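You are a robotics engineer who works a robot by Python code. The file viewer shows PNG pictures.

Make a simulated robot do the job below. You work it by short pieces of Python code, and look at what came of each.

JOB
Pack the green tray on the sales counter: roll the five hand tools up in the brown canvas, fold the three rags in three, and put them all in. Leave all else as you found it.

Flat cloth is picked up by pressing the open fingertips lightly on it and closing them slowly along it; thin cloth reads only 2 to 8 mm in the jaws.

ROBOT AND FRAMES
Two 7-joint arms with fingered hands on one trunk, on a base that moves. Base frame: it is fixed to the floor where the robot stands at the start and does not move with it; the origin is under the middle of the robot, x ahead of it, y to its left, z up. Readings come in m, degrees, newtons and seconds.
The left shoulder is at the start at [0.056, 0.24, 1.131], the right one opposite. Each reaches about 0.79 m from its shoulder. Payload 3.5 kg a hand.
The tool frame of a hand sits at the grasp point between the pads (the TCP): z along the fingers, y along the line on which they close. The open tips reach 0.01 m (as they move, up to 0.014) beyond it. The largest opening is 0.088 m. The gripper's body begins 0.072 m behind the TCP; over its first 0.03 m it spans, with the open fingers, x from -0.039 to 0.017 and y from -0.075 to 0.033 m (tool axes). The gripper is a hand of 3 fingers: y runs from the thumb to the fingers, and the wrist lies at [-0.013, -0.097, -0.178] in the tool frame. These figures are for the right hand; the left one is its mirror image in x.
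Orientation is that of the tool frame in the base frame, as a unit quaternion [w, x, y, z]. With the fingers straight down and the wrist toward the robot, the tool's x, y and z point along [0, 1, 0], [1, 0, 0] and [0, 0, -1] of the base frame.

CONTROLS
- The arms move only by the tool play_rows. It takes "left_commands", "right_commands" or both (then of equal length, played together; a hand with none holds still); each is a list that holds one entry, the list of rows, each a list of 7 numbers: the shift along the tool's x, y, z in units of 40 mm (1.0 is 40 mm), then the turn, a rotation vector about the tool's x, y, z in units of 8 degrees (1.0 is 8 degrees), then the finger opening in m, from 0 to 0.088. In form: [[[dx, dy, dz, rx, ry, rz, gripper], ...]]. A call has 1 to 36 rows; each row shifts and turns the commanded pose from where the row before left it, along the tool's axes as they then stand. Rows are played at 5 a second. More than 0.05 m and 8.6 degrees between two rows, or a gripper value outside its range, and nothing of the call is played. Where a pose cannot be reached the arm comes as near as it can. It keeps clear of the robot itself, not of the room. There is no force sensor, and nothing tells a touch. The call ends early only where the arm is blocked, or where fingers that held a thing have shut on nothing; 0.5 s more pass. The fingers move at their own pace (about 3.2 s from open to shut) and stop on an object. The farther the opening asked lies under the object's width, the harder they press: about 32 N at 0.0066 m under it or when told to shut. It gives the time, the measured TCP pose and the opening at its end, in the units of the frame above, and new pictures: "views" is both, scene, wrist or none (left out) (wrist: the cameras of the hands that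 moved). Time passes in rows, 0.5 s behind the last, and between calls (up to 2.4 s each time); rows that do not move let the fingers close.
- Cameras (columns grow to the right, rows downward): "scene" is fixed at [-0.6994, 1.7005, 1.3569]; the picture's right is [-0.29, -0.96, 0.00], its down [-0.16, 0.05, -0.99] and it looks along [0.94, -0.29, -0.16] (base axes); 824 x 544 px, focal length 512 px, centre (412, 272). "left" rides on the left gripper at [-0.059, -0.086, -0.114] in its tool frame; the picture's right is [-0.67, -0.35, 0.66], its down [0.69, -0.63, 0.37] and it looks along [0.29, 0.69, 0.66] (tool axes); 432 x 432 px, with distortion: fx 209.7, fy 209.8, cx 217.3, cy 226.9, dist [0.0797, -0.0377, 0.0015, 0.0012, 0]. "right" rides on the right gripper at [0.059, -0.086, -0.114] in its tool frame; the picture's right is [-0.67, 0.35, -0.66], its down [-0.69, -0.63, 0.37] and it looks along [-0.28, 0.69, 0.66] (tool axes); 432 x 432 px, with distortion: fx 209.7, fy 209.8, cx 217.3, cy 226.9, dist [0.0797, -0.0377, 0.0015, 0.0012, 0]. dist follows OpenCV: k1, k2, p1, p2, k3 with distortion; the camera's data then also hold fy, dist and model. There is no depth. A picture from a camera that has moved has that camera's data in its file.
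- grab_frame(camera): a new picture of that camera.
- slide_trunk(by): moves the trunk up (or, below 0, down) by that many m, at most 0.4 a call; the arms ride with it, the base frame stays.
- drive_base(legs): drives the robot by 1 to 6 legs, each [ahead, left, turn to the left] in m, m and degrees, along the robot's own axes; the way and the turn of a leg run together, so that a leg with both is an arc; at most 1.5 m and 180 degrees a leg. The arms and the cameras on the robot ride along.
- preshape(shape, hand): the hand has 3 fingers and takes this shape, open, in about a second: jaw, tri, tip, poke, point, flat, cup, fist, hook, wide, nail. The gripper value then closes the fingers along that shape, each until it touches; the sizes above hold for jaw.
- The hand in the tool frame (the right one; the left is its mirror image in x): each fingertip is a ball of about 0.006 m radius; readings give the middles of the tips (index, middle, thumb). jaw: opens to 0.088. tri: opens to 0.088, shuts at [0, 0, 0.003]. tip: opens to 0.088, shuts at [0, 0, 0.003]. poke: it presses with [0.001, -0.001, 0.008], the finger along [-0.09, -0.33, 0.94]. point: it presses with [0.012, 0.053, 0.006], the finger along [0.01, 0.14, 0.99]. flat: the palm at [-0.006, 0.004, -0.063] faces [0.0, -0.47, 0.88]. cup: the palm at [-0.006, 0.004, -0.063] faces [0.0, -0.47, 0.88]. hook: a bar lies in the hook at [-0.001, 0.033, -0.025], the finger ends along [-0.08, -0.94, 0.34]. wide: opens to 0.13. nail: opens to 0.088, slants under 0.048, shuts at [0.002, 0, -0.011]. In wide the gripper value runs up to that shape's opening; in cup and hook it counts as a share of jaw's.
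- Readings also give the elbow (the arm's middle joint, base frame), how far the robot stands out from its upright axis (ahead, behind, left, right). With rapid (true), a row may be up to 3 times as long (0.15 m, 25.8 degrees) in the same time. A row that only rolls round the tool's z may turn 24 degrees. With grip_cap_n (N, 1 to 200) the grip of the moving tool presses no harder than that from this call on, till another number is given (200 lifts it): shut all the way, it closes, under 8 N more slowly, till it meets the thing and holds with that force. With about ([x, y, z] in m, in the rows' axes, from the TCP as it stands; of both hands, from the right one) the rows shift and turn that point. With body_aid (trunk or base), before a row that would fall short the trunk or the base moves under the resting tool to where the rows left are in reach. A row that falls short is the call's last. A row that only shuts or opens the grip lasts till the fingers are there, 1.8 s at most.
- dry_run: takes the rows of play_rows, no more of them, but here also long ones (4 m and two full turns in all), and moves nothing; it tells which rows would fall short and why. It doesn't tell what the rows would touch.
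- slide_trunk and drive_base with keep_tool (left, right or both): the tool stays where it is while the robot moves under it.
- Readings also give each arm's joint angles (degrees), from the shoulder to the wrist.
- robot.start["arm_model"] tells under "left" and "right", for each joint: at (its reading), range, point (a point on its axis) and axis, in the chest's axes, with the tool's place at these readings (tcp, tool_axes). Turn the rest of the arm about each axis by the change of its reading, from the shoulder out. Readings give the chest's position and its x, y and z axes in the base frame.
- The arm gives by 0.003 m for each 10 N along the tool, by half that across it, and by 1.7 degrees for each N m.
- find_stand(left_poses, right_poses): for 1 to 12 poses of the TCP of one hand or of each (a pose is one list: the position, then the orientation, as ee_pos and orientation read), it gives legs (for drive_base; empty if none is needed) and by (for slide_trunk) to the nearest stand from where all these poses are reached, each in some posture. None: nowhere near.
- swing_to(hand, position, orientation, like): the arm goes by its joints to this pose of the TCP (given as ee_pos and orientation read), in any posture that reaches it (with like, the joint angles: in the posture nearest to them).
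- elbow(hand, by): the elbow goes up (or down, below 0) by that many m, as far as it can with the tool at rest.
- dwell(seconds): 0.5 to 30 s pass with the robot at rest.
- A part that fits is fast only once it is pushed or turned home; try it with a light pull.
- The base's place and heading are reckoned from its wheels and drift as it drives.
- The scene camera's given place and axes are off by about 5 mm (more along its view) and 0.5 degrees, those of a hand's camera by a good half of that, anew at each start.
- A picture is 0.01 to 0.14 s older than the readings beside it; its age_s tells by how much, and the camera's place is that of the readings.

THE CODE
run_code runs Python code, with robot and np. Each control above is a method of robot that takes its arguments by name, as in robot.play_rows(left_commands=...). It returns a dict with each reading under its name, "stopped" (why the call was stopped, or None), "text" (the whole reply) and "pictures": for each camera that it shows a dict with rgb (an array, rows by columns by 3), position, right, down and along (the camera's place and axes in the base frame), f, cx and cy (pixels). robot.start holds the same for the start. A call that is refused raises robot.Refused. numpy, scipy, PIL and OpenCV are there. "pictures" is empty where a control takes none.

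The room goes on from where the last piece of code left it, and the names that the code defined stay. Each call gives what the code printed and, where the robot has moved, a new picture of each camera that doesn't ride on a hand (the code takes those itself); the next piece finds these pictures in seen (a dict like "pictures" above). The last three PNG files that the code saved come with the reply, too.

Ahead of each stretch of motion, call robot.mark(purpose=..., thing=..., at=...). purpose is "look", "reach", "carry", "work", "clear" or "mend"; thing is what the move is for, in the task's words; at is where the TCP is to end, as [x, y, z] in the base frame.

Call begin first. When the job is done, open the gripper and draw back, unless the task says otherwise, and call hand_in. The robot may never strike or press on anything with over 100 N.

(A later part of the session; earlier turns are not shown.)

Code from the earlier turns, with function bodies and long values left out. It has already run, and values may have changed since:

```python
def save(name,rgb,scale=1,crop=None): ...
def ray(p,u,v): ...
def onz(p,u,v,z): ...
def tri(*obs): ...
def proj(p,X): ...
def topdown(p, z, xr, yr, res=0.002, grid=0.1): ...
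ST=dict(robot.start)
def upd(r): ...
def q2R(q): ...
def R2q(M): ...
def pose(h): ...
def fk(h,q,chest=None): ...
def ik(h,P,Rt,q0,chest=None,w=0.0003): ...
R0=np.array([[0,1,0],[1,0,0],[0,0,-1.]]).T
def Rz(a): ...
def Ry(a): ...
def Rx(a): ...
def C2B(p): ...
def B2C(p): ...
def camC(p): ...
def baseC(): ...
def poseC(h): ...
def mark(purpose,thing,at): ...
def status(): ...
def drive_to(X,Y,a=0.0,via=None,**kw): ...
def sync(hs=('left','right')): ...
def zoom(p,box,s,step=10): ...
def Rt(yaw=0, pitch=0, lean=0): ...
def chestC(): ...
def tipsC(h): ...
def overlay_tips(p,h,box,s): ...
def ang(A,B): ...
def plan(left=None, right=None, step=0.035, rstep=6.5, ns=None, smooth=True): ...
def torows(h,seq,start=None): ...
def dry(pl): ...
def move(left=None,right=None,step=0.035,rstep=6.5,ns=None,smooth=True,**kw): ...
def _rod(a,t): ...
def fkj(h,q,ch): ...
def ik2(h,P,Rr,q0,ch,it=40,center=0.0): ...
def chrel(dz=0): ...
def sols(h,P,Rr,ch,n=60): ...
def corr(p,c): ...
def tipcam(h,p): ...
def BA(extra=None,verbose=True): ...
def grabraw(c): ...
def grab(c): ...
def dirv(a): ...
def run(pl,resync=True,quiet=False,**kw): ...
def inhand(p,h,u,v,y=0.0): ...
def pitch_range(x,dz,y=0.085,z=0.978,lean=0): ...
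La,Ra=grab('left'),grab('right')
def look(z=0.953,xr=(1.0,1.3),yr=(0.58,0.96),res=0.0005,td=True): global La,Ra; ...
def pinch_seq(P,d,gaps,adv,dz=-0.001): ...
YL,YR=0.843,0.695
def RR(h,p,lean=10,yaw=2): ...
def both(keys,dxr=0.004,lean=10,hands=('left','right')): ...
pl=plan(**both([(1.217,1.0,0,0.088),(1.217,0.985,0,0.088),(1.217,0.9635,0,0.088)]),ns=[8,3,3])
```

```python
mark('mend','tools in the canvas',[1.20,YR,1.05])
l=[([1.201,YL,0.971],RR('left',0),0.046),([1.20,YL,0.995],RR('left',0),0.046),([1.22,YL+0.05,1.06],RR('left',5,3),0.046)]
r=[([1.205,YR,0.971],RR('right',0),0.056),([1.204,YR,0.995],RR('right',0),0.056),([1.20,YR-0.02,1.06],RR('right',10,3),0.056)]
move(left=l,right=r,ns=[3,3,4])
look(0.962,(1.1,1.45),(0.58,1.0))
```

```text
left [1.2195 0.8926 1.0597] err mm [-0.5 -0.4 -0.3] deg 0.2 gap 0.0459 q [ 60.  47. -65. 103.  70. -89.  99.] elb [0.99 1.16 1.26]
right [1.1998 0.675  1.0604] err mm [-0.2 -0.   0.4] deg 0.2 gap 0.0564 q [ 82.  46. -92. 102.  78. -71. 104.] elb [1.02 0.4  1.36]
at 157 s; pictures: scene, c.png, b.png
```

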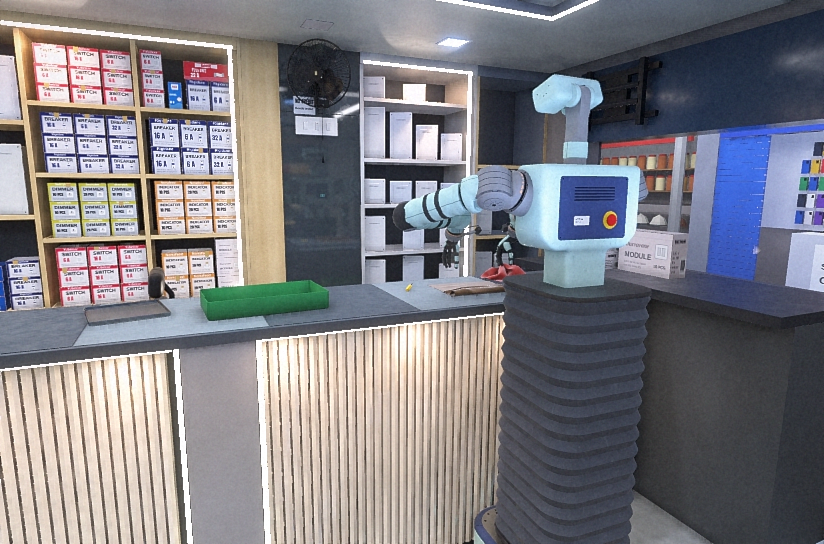

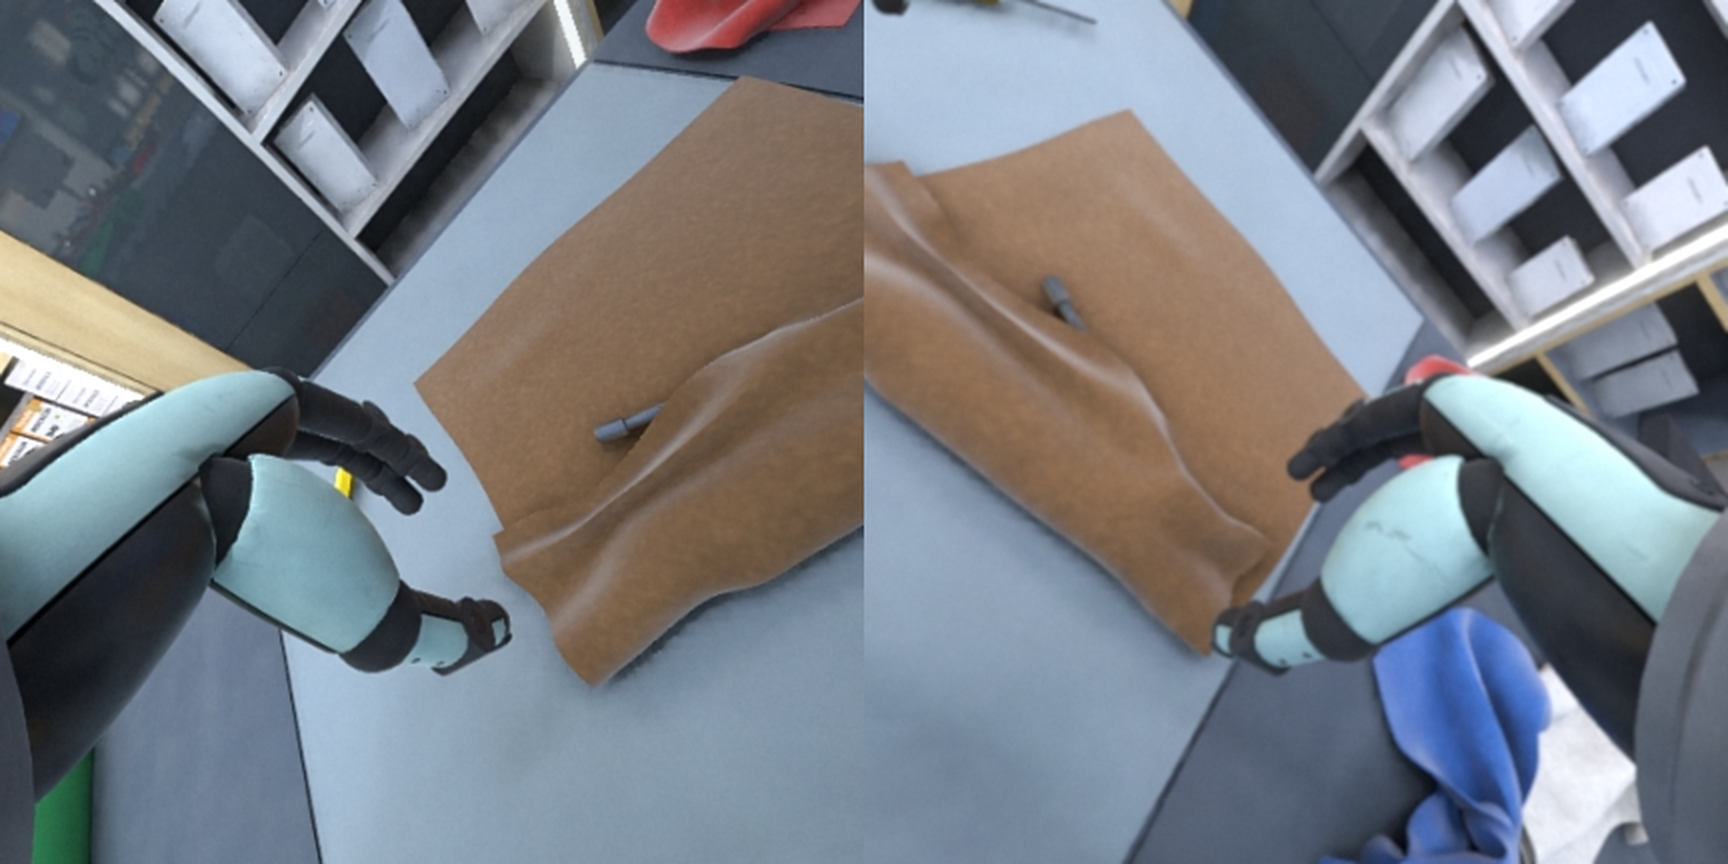

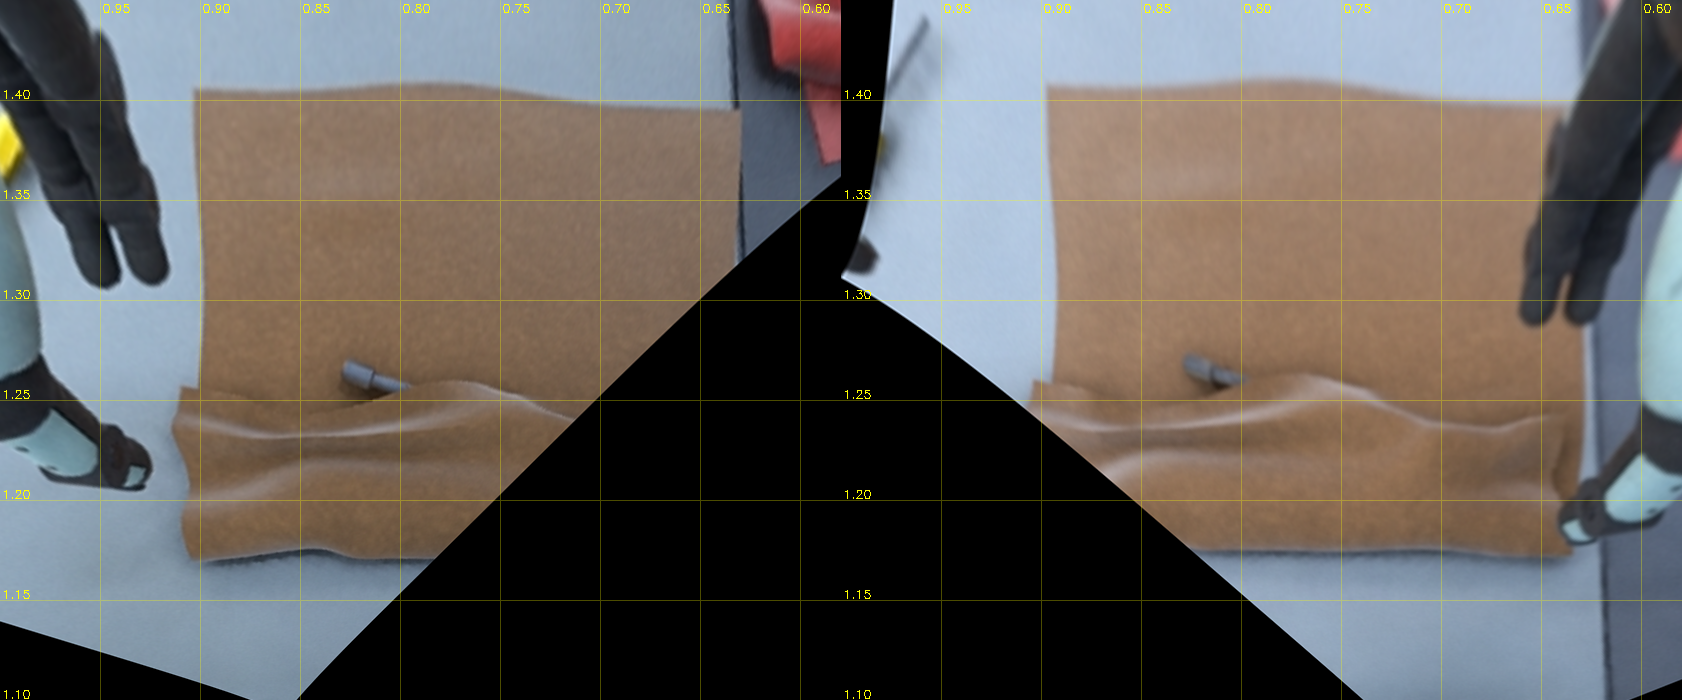

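```python
Sa=grab('scene');Rb=grab('right');Lb=grab('left')
save('a.png',np.vstack([zoom(camC(seen['scene']),(380,265,520,310),8),zoom(Sa,(380,265,520,310),8)]))
save('b.png',np.hstack([np.vstack([zoom(Ra,(0,0,140,40),5),zoom(Rb,(0,0,140,40),5)]),zoom(Lb,(140,210,220,290),5)]))
print(ST['time_s'])
```

```text
156.7
at 157 s; pictures: a.png, b.png
```

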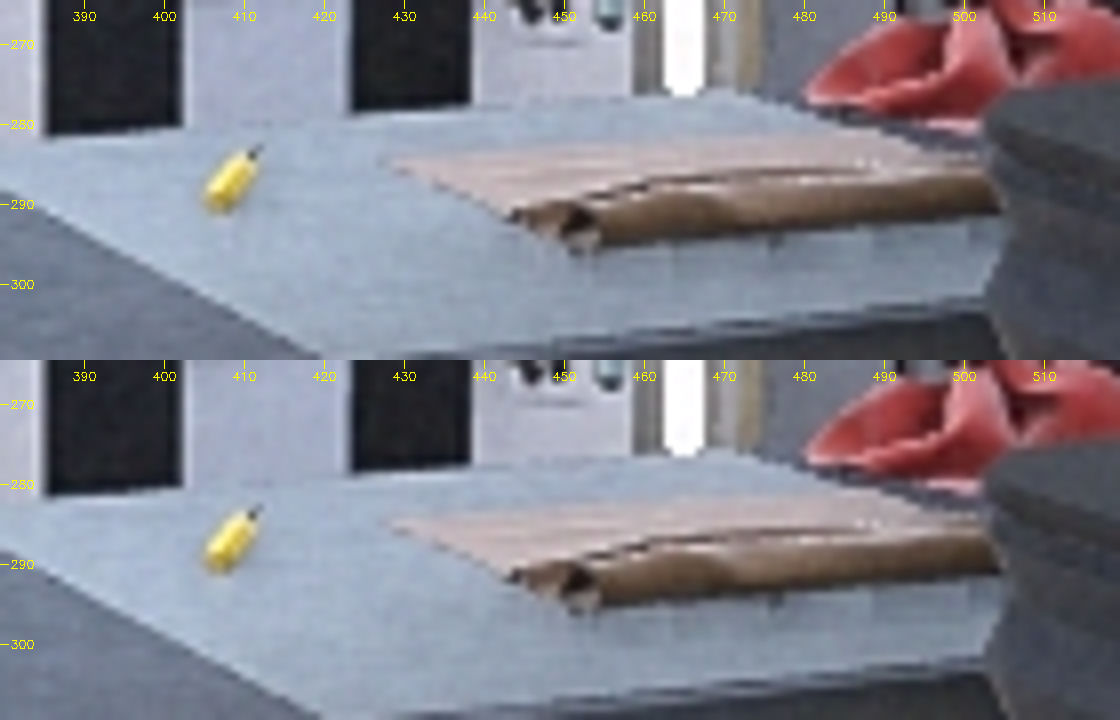

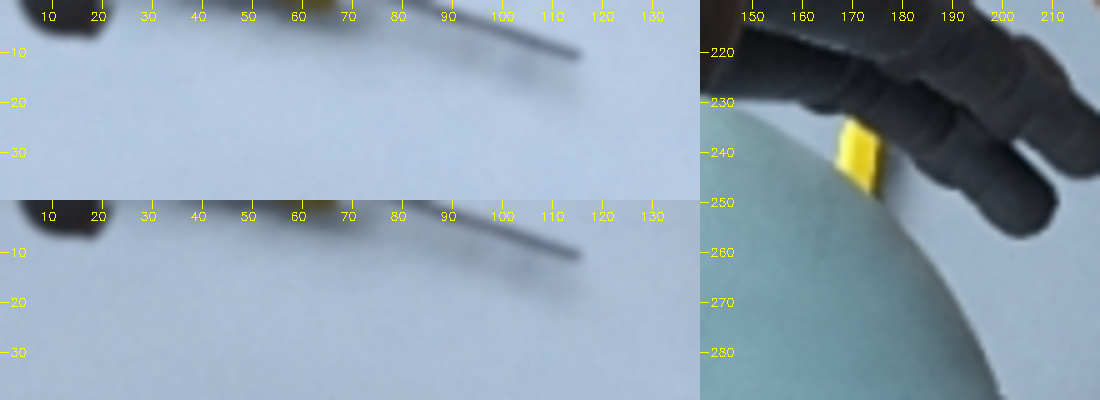

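```python
tipY=onz(Rb,115.5,10.7,0.957);sh=onz(Rb,86,0.5,0.957);hd=onz(Lb,171.5,240,0.959);print(tipY,sh,hd)
dY=(tipY-hd);aY=np.degrees(np.arctan2(dY[1],dY[0]));print(aY)
Gy=tipY-(0.058+0.024)*dirv(aY);Gy[2]=0.961;print(Gy)
for lean in(0,8,15):
    Rr=Rt(aY+90,0,-lean);print(lean,Rr[:,2].round(2))
    dry(plan(left=[(Gy+[-0.01,0,0.04],Rr,0.03),(Gy,Rr,0.03)]))
```

```text
[1.4473 0.9624 0.957 ] [1.4152 0.9819 0.957 ] [1.3816 1.     0.959 ]
-29.80917686943335
[1.3762 1.0032 0.961 ]
0 [ 0.  0. -1.]
dry 11 rows: left hand would fall short: row 10, 11 (row 10: the arm is stretched; short by 0.013 m and 0.0 degrees; the last pose is in reach with the trunk moved by -0.15 m; with body_aid the robot looks for a place from which the rows are in reach)
left fingertips at the last pose, as now bent (base frame): [[1.271, 1.176, 0.957], [1.258, 1.181, 0.958], [1.243, 1.124, 0.959]]
8 [ 0.12 -0.07 -0.99]
dry 12 rows: every row is in reach
left fingertips at the last pose, as now bent (base frame): [[1.271, 1.176, 0.958], [1.258, 1.181, 0.957], [1.243, 1.124, 0.959]]
15 [ 0.22 -0.13 -0.97]
dry 12 rows: every row is in reach
left fingertips at the last pose, as now bent (base frame): [[1.271, 1.176, 0.958], [1.259, 1.181, 0.956], [1.243, 1.124, 0.959]]
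at 157 s; pictures: scene
```

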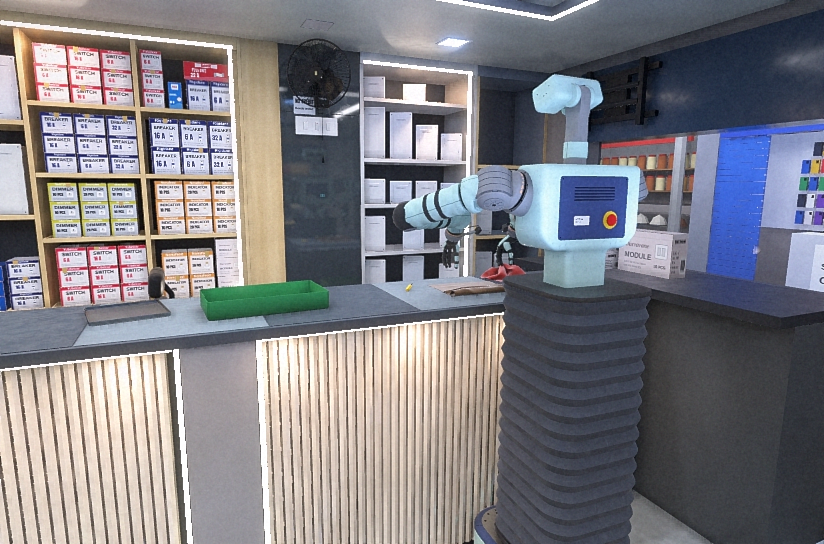

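```python
Gy=tipY-(0.058+0.030)*dirv(aY);Gy[2]=0.9615
RY=Rt(aY+90,0,-10)
mark('mend','yellow hand tool',Gy)
pl=plan(left=[(Gy+[-0.02,0,0.06],Rt(aY+80,0,-8),0.03),(Gy+[-0.003,0,0.028],RY,0.03)],right=[([1.225,0.80,1.04],Rt(2),0.024),([1.236,0.85,0.995],Rt(2),0.024)],ns=[7,4])
dry(pl);run(pl)
La,Ra=grab('left'),grab('right')
save('c.png',np.hstack([La['rgb'],Ra['rgb']]),2)
save('b.png',np.hstack([topdown(La,0.957,(1.25,1.5),(0.88,1.1),0.0004,0.05),topdown(Ra,0.962,(1.1,1.35),(0.75,1.1),0.0004,0.05)]))
```

```text
dry 11 rows: every row is in reach
left fingertips at the last pose, as now bent (base frame): [[1.263, 1.178, 0.986], [1.25, 1.183, 0.985], [1.234, 1.126, 0.987]]
right fingertips at the last pose, as now bent (base frame): [[1.165, 0.993, 0.991], [1.168, 0.979, 0.992], [1.098, 0.978, 0.993]]
left [1.3682 1.0062 0.9892] err mm [ 0.2  0.  -0.3] deg 0.3 gap 0.0297 q [ 64.  25. -63.  45.  56. -85. 129.] elb [1.02 1.06 1.24]
right [1.2362 0.8497 0.9944] err mm [ 0.2 -0.3 -0.6] deg 0.3 gap 0.024 q [ 81.   9. -94.  67.  66. -73. 112.] elb [1.04 0.59 1.29]
at 160 s; pictures: scene, c.png, b.png
```

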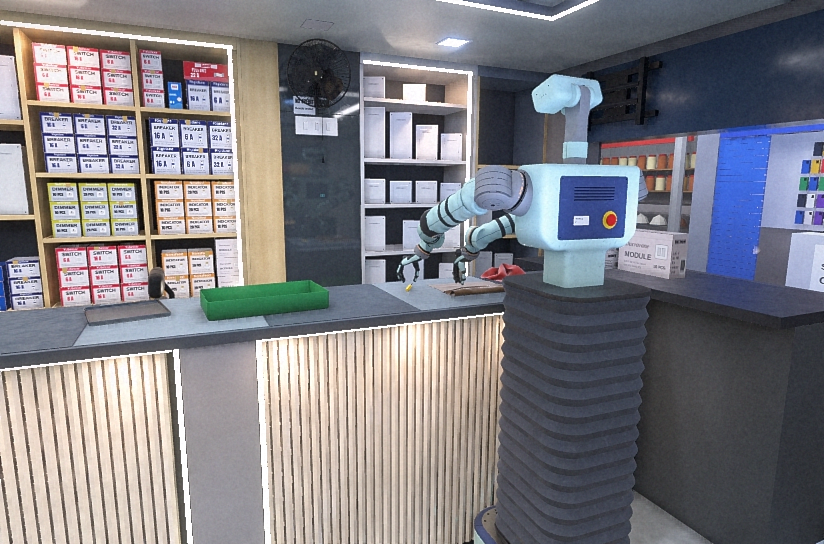

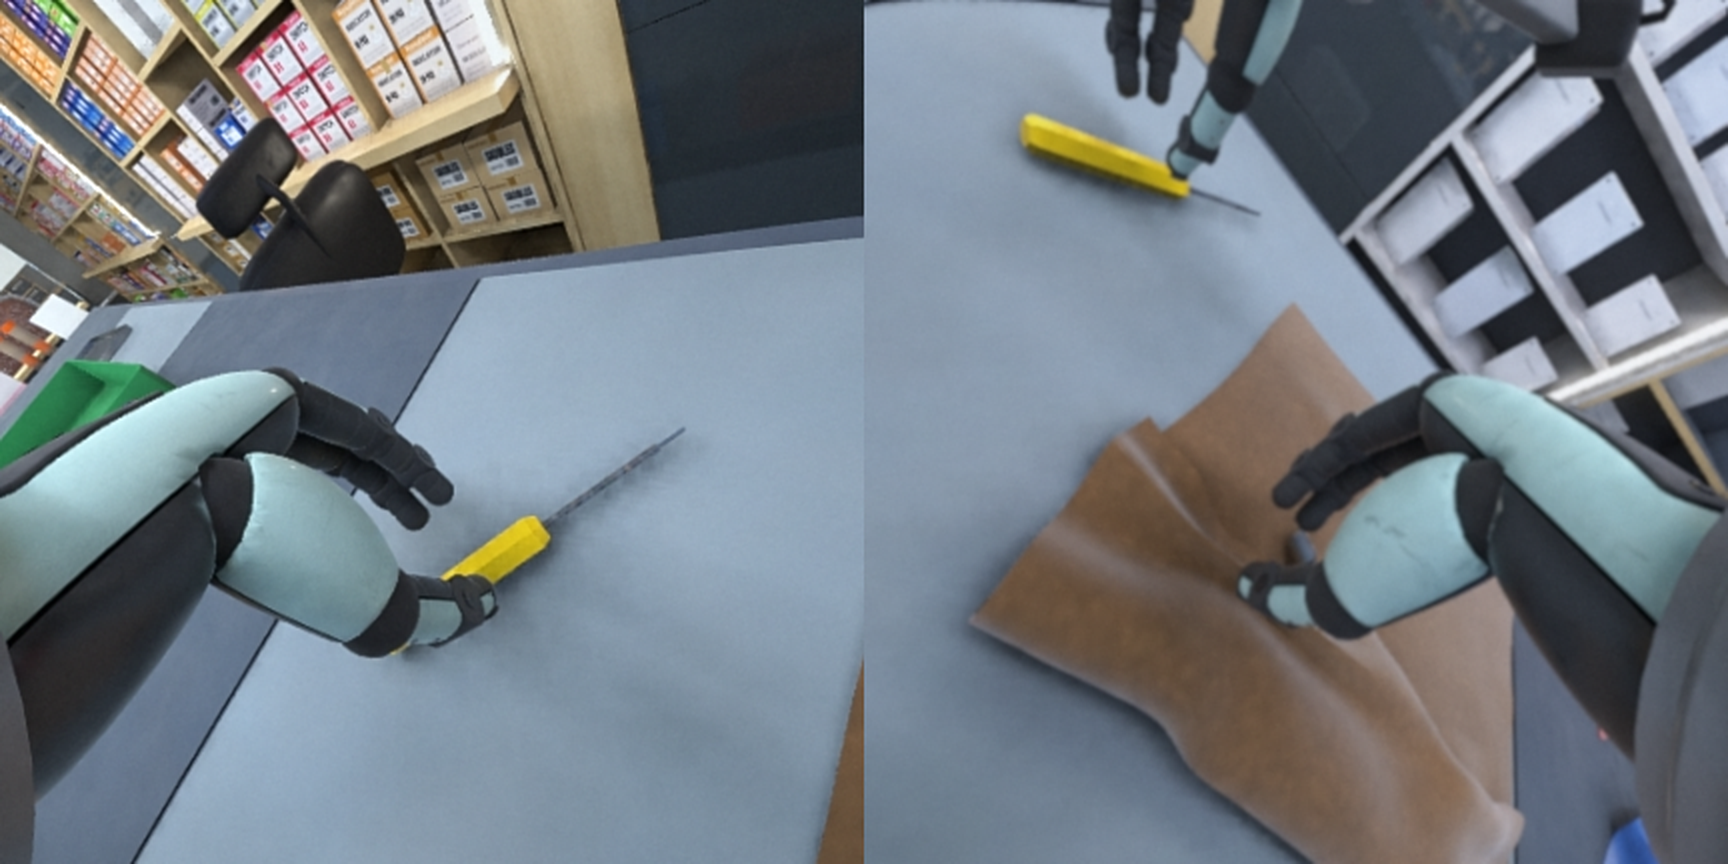

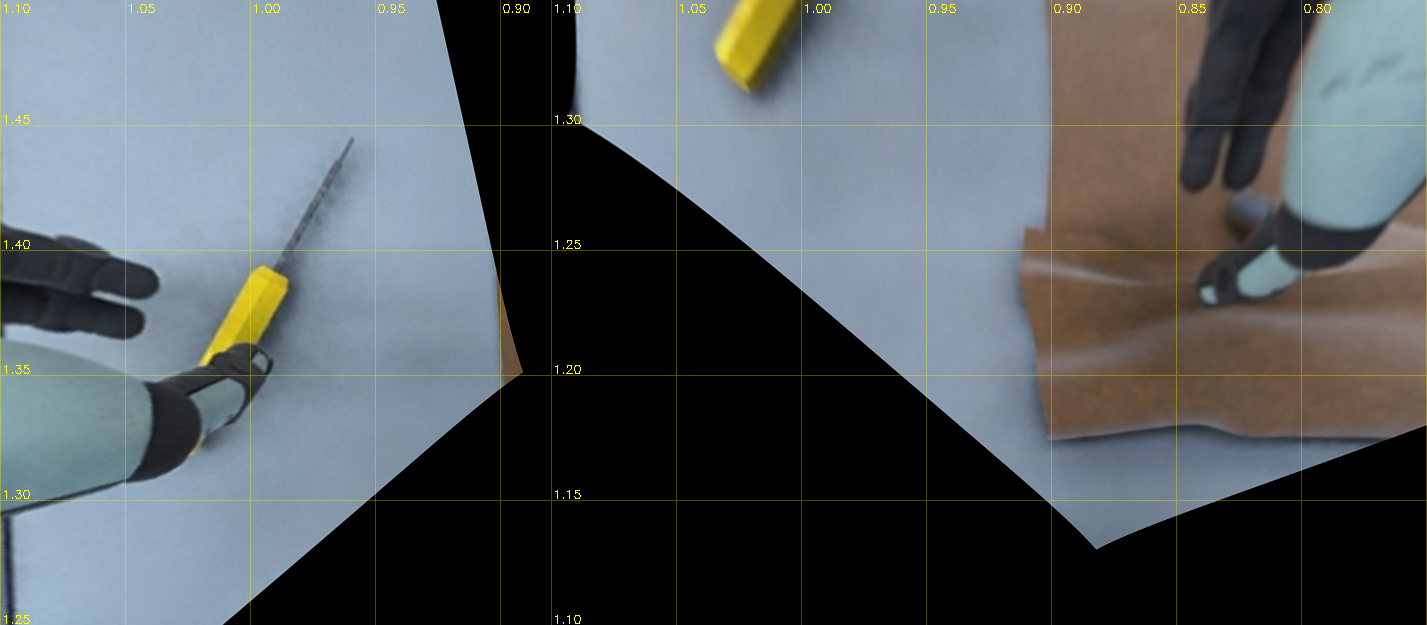

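```python
Gy=np.array([1.3665,1.0032,0.9615]);Pf=np.array([1.239,0.868,0.9615])
mark('mend','yellow hand tool',Gy)
move(left=[(Gy+[0,0,0.012],RY,0.03),(Gy,RY,0.03)],right=[(Pf+[0,0,0.014],Rt(2),0.024),(Pf,Rt(2),0.024)],ns=[2,2])
move(left=[(None,None,0.022),(None,None,0.0),None],right=[(None,None,0.018),(None,None,0.0),None],ns=[1,2,2],grip_cap_n=12)
look(td=False)
```

```text
left [1.3668 1.0026 0.9621] err mm [ 0.3 -0.6  0.6] deg 0.3 gap 0.0297 q [ 63.  22. -64.  38.  53. -79. 127.] elb [1.02 1.04 1.23]
right [1.2386 0.8675 0.9621] err mm [-0.4 -0.5  0.6] deg 0.3 gap 0.024 q [ 78.   2. -95.  55.  63. -68. 108.] elb [1.02 0.61 1.26]
left [1.3668 1.0025 0.962 ] err mm [ 0.3 -0.7  0.5] deg 0.3 gap 0.0159 q [ 63.  22. -64.  38.  54. -79. 127.] elb [1.02 1.04 1.23]
right [1.2386 0.8677 0.9616] err mm [-0.4 -0.3  0.1] deg 0.3 gap 0.0081 q [ 77.   2. -95.  55.  63. -68. 108.] elb [1.02 0.62 1.26]
at 163 s; pictures: scene, c.png
```

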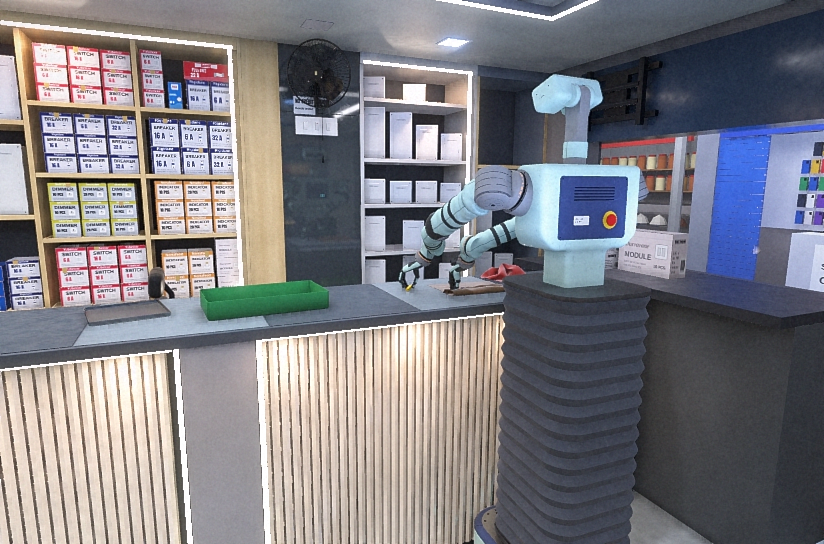

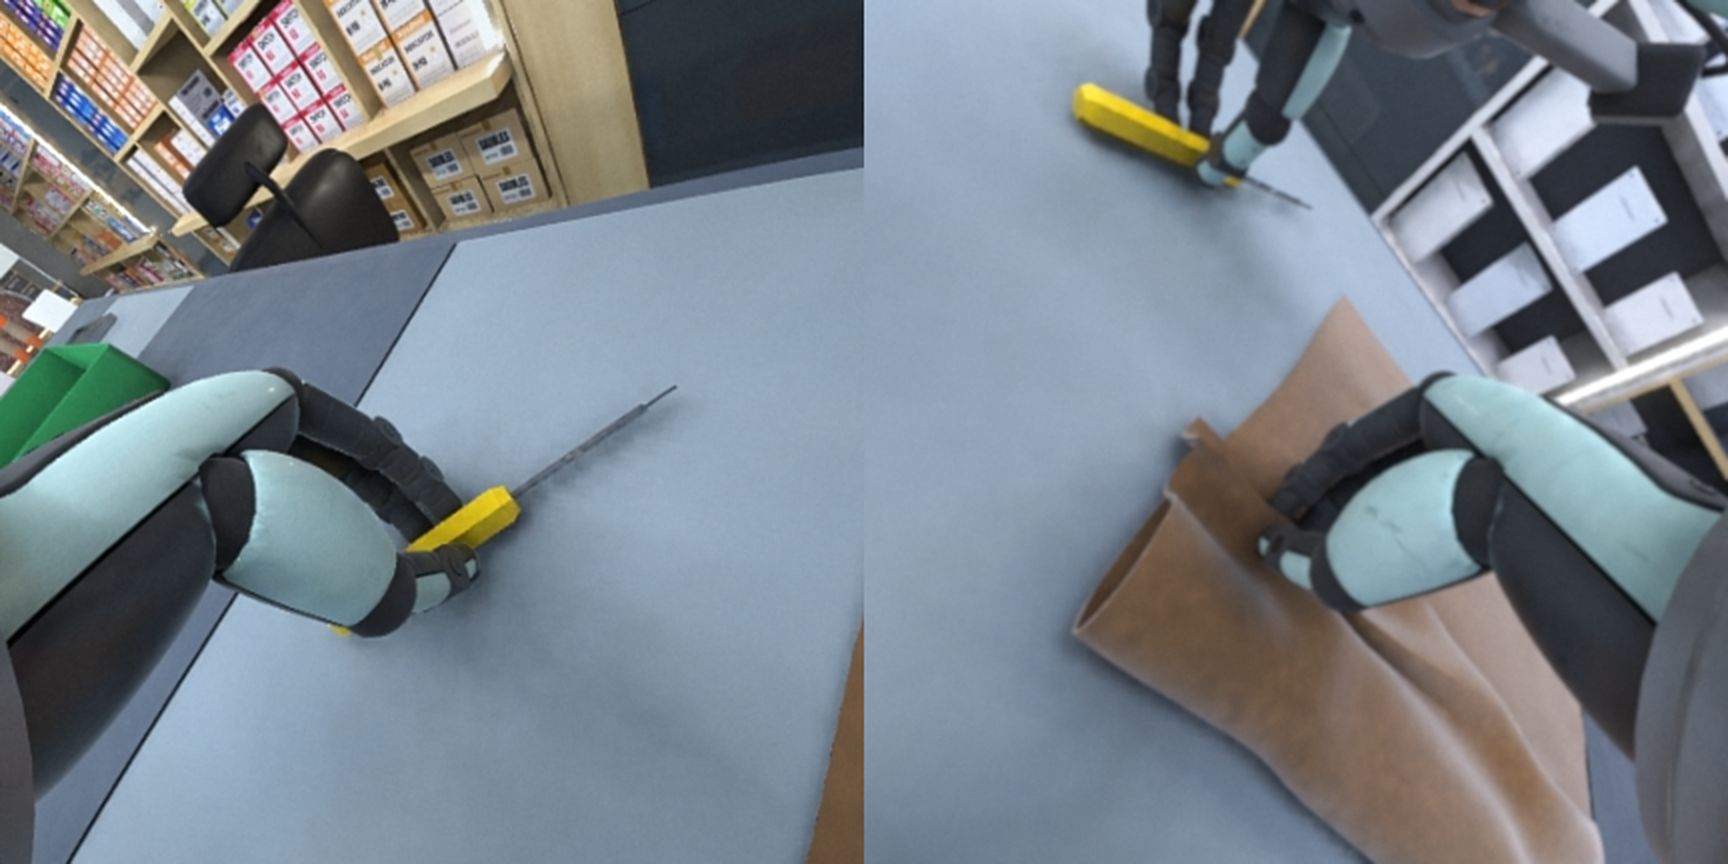

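```python
mark('mend','brown canvas',[1.19,0.86,1.02])
move(left=[(Gy+[-0.003,0,0.025],RY,0.0),([1.33,1.01,1.04],Rt(35,0,-10),0.0)],right=[(Pf+[-0.006,0,0.028],Rt(2),0.0),([1.195,0.86,1.022],Rt(2),0.0)],ns=[3,5])
look(0.962,(1.1,1.45),(0.58,1.0))
```

```text
left [1.329  1.0102 1.0394] err mm [-1.   0.2 -0.6] deg 0.3 gap 0.0156 q [ 59.  45. -62.  78.  60. -81. 113.] elb [0.99 1.16 1.26]
right [1.1954 0.8596 1.0217] err mm [ 0.4 -0.4 -0.3] deg 0.3 gap 0.0057 q [ 84.  11. -93.  79.  69. -82. 122.] elb [1.04 0.58 1.3 ]
at 165 s; pictures: scene, c.png, b.png
```

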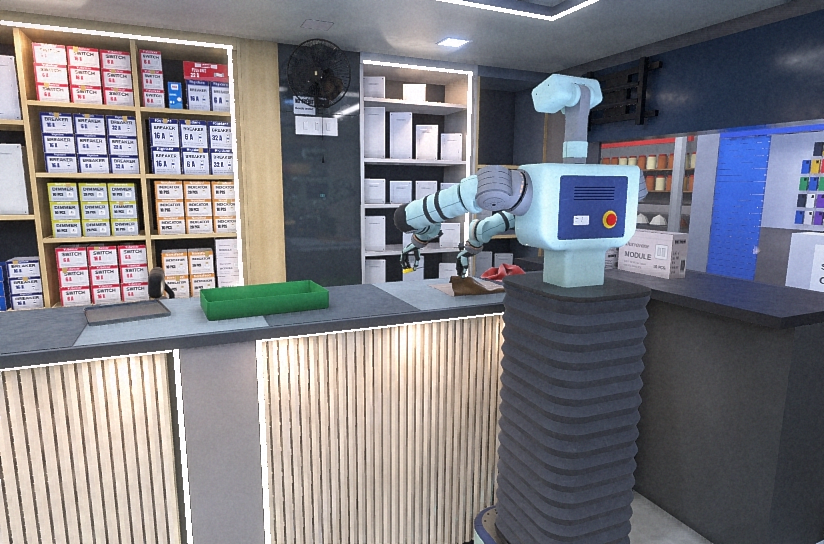

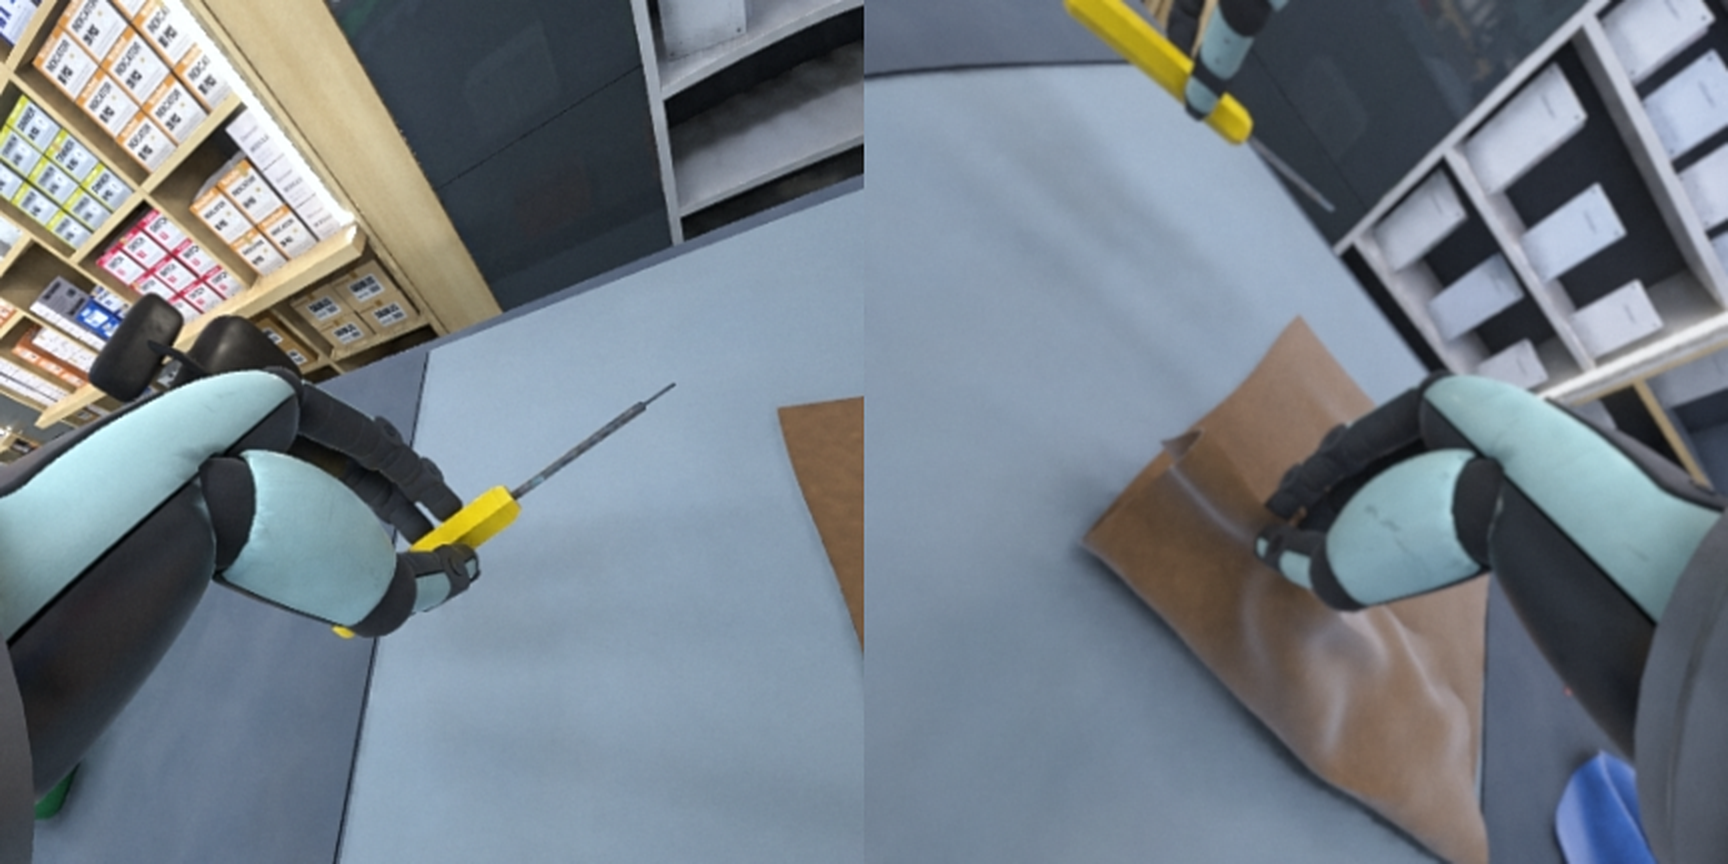

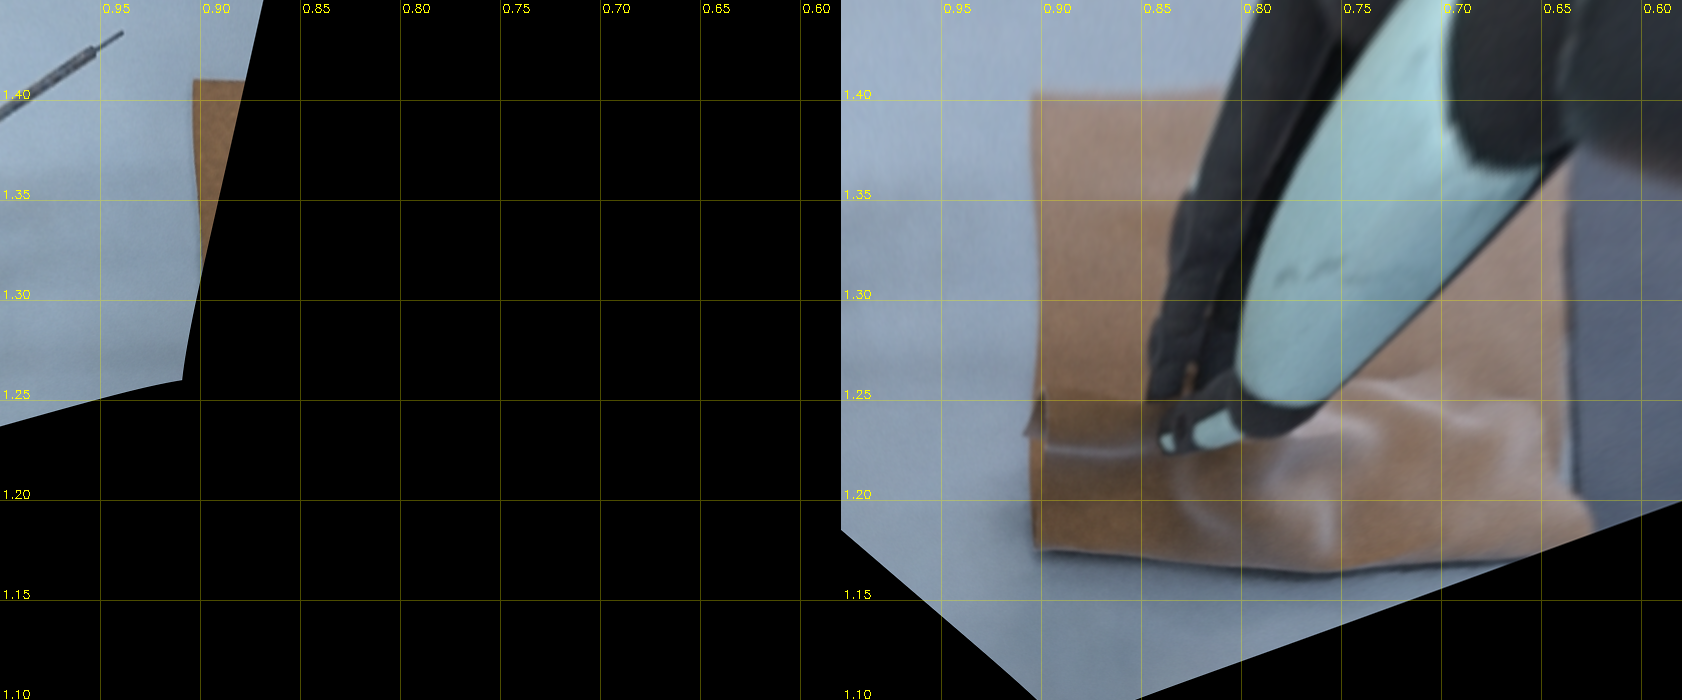

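```python
mark('mend','brown canvas',[1.115,0.845,0.99])
pl=plan(left=[([1.30,0.98,1.045],Rz(20)@RR('left',10),0.0),([1.255,0.90,1.03],RR('left',25),0.0)],right=[([1.15,0.852,1.022],Rt(2),0.0),([1.113,0.842,0.992],Rt(2),0.0)],ns=[4,6])
dry(pl);run(pl)
look(0.962,(1.1,1.45),(0.58,1.0))
```

```text
dry 10 rows: every row is in reach
left fingertips at the last pose, as now bent (base frame): [[1.157, 1.031, 1.022], [1.154, 1.046, 1.02], [1.137, 1.032, 1.033]]
right fingertips at the last pose, as now bent (base frame): [[1.018, 0.969, 0.989], [1.019, 0.953, 0.99], [1.007, 0.963, 0.991]]
left [1.2542 0.8996 1.0296] err mm [-0.8 -0.4 -0.4] deg 0.2 gap 0.0153 q [ 62.  38. -61.  74.  93. -86.  77.] elb [1.01 1.12 1.26]
right [1.1125 0.8414 0.9917] err mm [-0.5 -0.6 -0.3] deg 0.3 gap 0.0057 q [ 81.  13. -98.  96.  66. -93. 141.] elb [1.04 0.57 1.29]
at 168 s; pictures: scene, c.png, b.png
```

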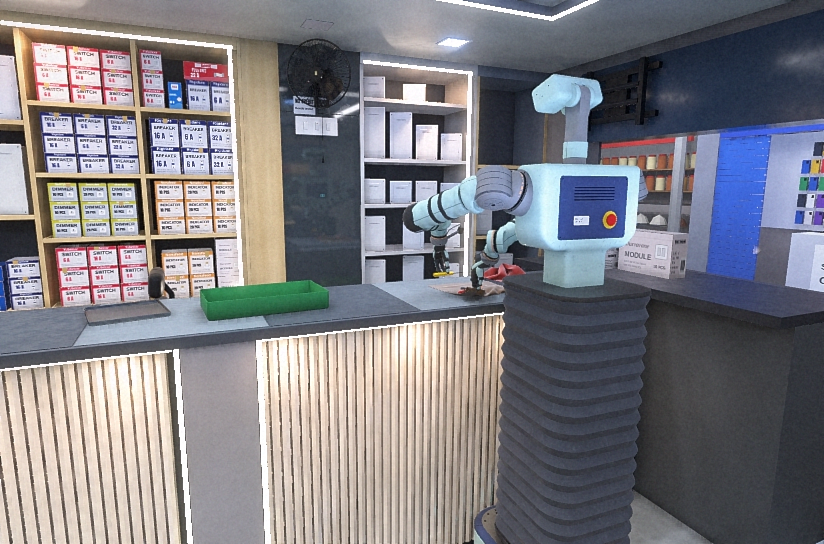

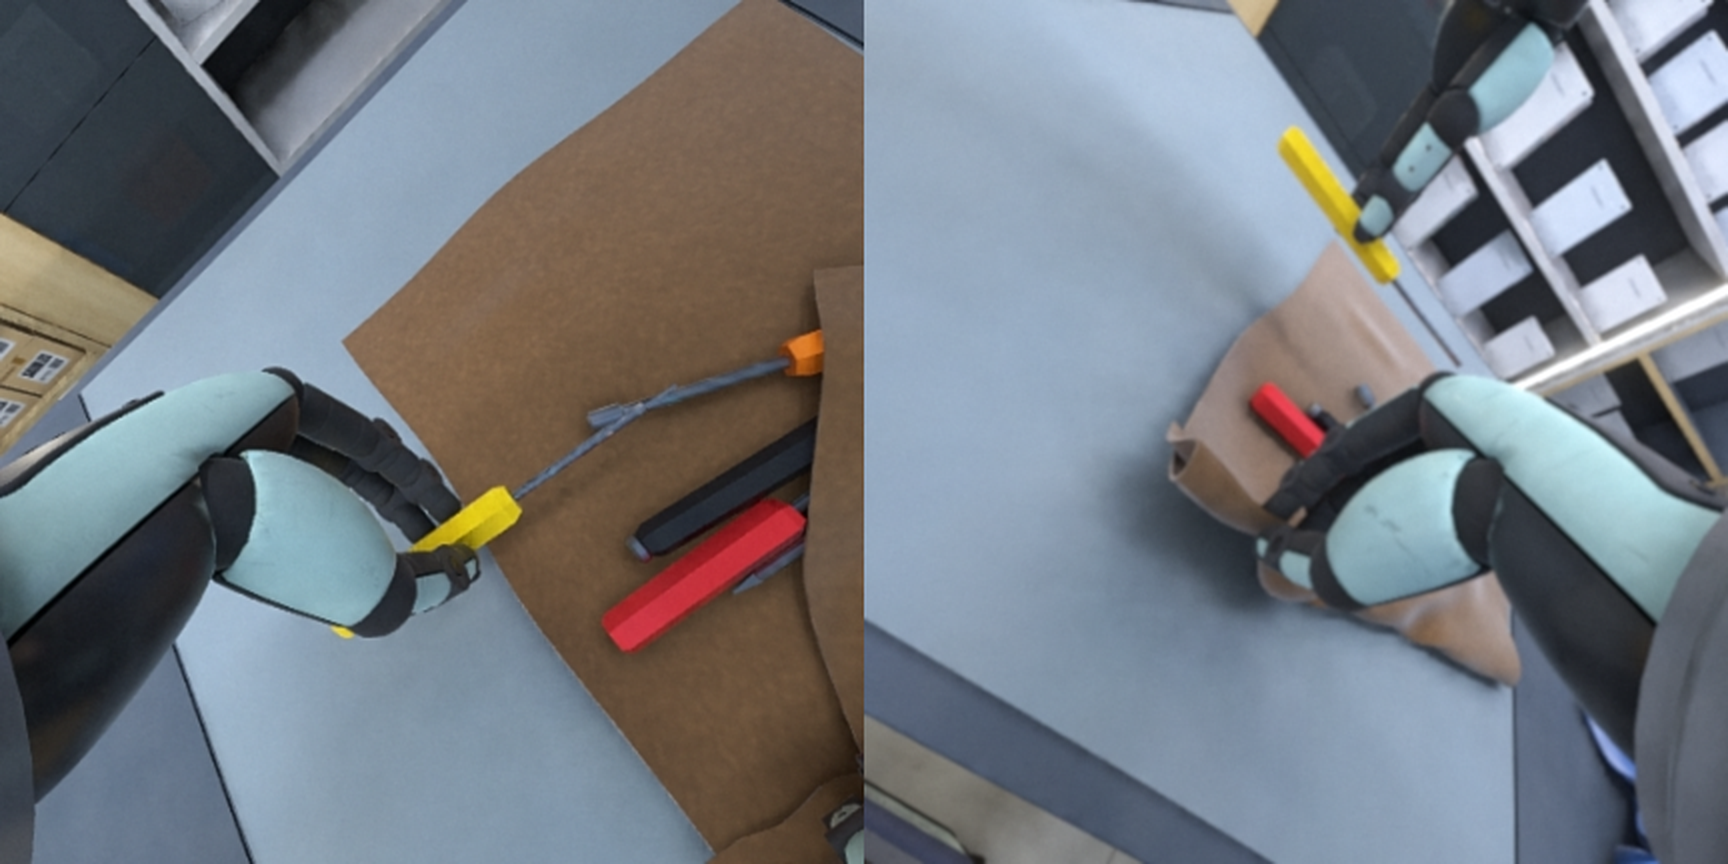

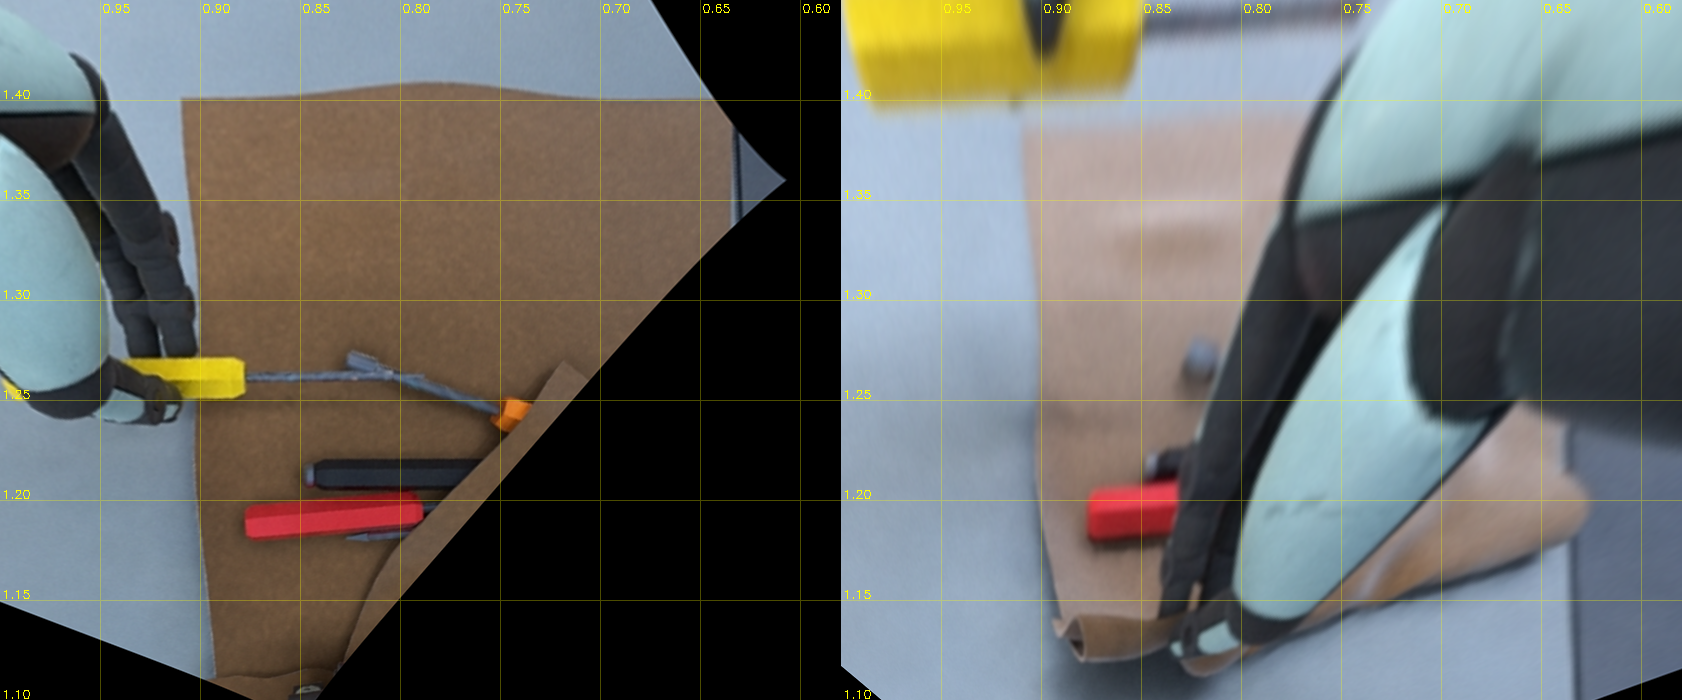

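```python
mark('mend','yellow hand tool',[1.252,0.82,0.9635])
pl=plan(left=[([1.292,0.84,0.99],RR('left',8),0.0),([1.298,0.82,0.965],RR('left',4),0.0),([1.28,0.82,0.9635],None,0.0),([1.252,0.82,0.9635],None,0.0)],right=[([1.10,0.825,0.985],Rt(2,-10),0.0)],ns=[4,3,2,4])
dry(pl);run(pl)
look(0.962,(1.1,1.45),(0.58,1.0))
```

```text
dry 13 rows: every row is in reach
left fingertips at the last pose, as now bent (base frame): [[1.165, 0.952, 0.96], [1.163, 0.965, 0.957], [1.142, 0.953, 0.963]]
right fingertips at the last pose, as now bent (base frame): [[1.008, 0.95, 0.983], [1.008, 0.935, 0.983], [0.996, 0.944, 0.983]]
left [1.2521 0.8193 0.9631] err mm [ 0.1 -0.7 -0.4] deg 0.2 gap 0.015 q [ 55.  29. -67.  81.  53. -70.  94.] elb [1.   1.09 1.2 ]
right [1.0999 0.8243 0.9852] err mm [-0.1 -0.7  0.2] deg 0.3 gap 0.0057 q [  78.   13. -103.  103.   58. -105.  154.] elb [1.04 0.56 1.27]
at 171 s; pictures: scene, c.png, b.png
```

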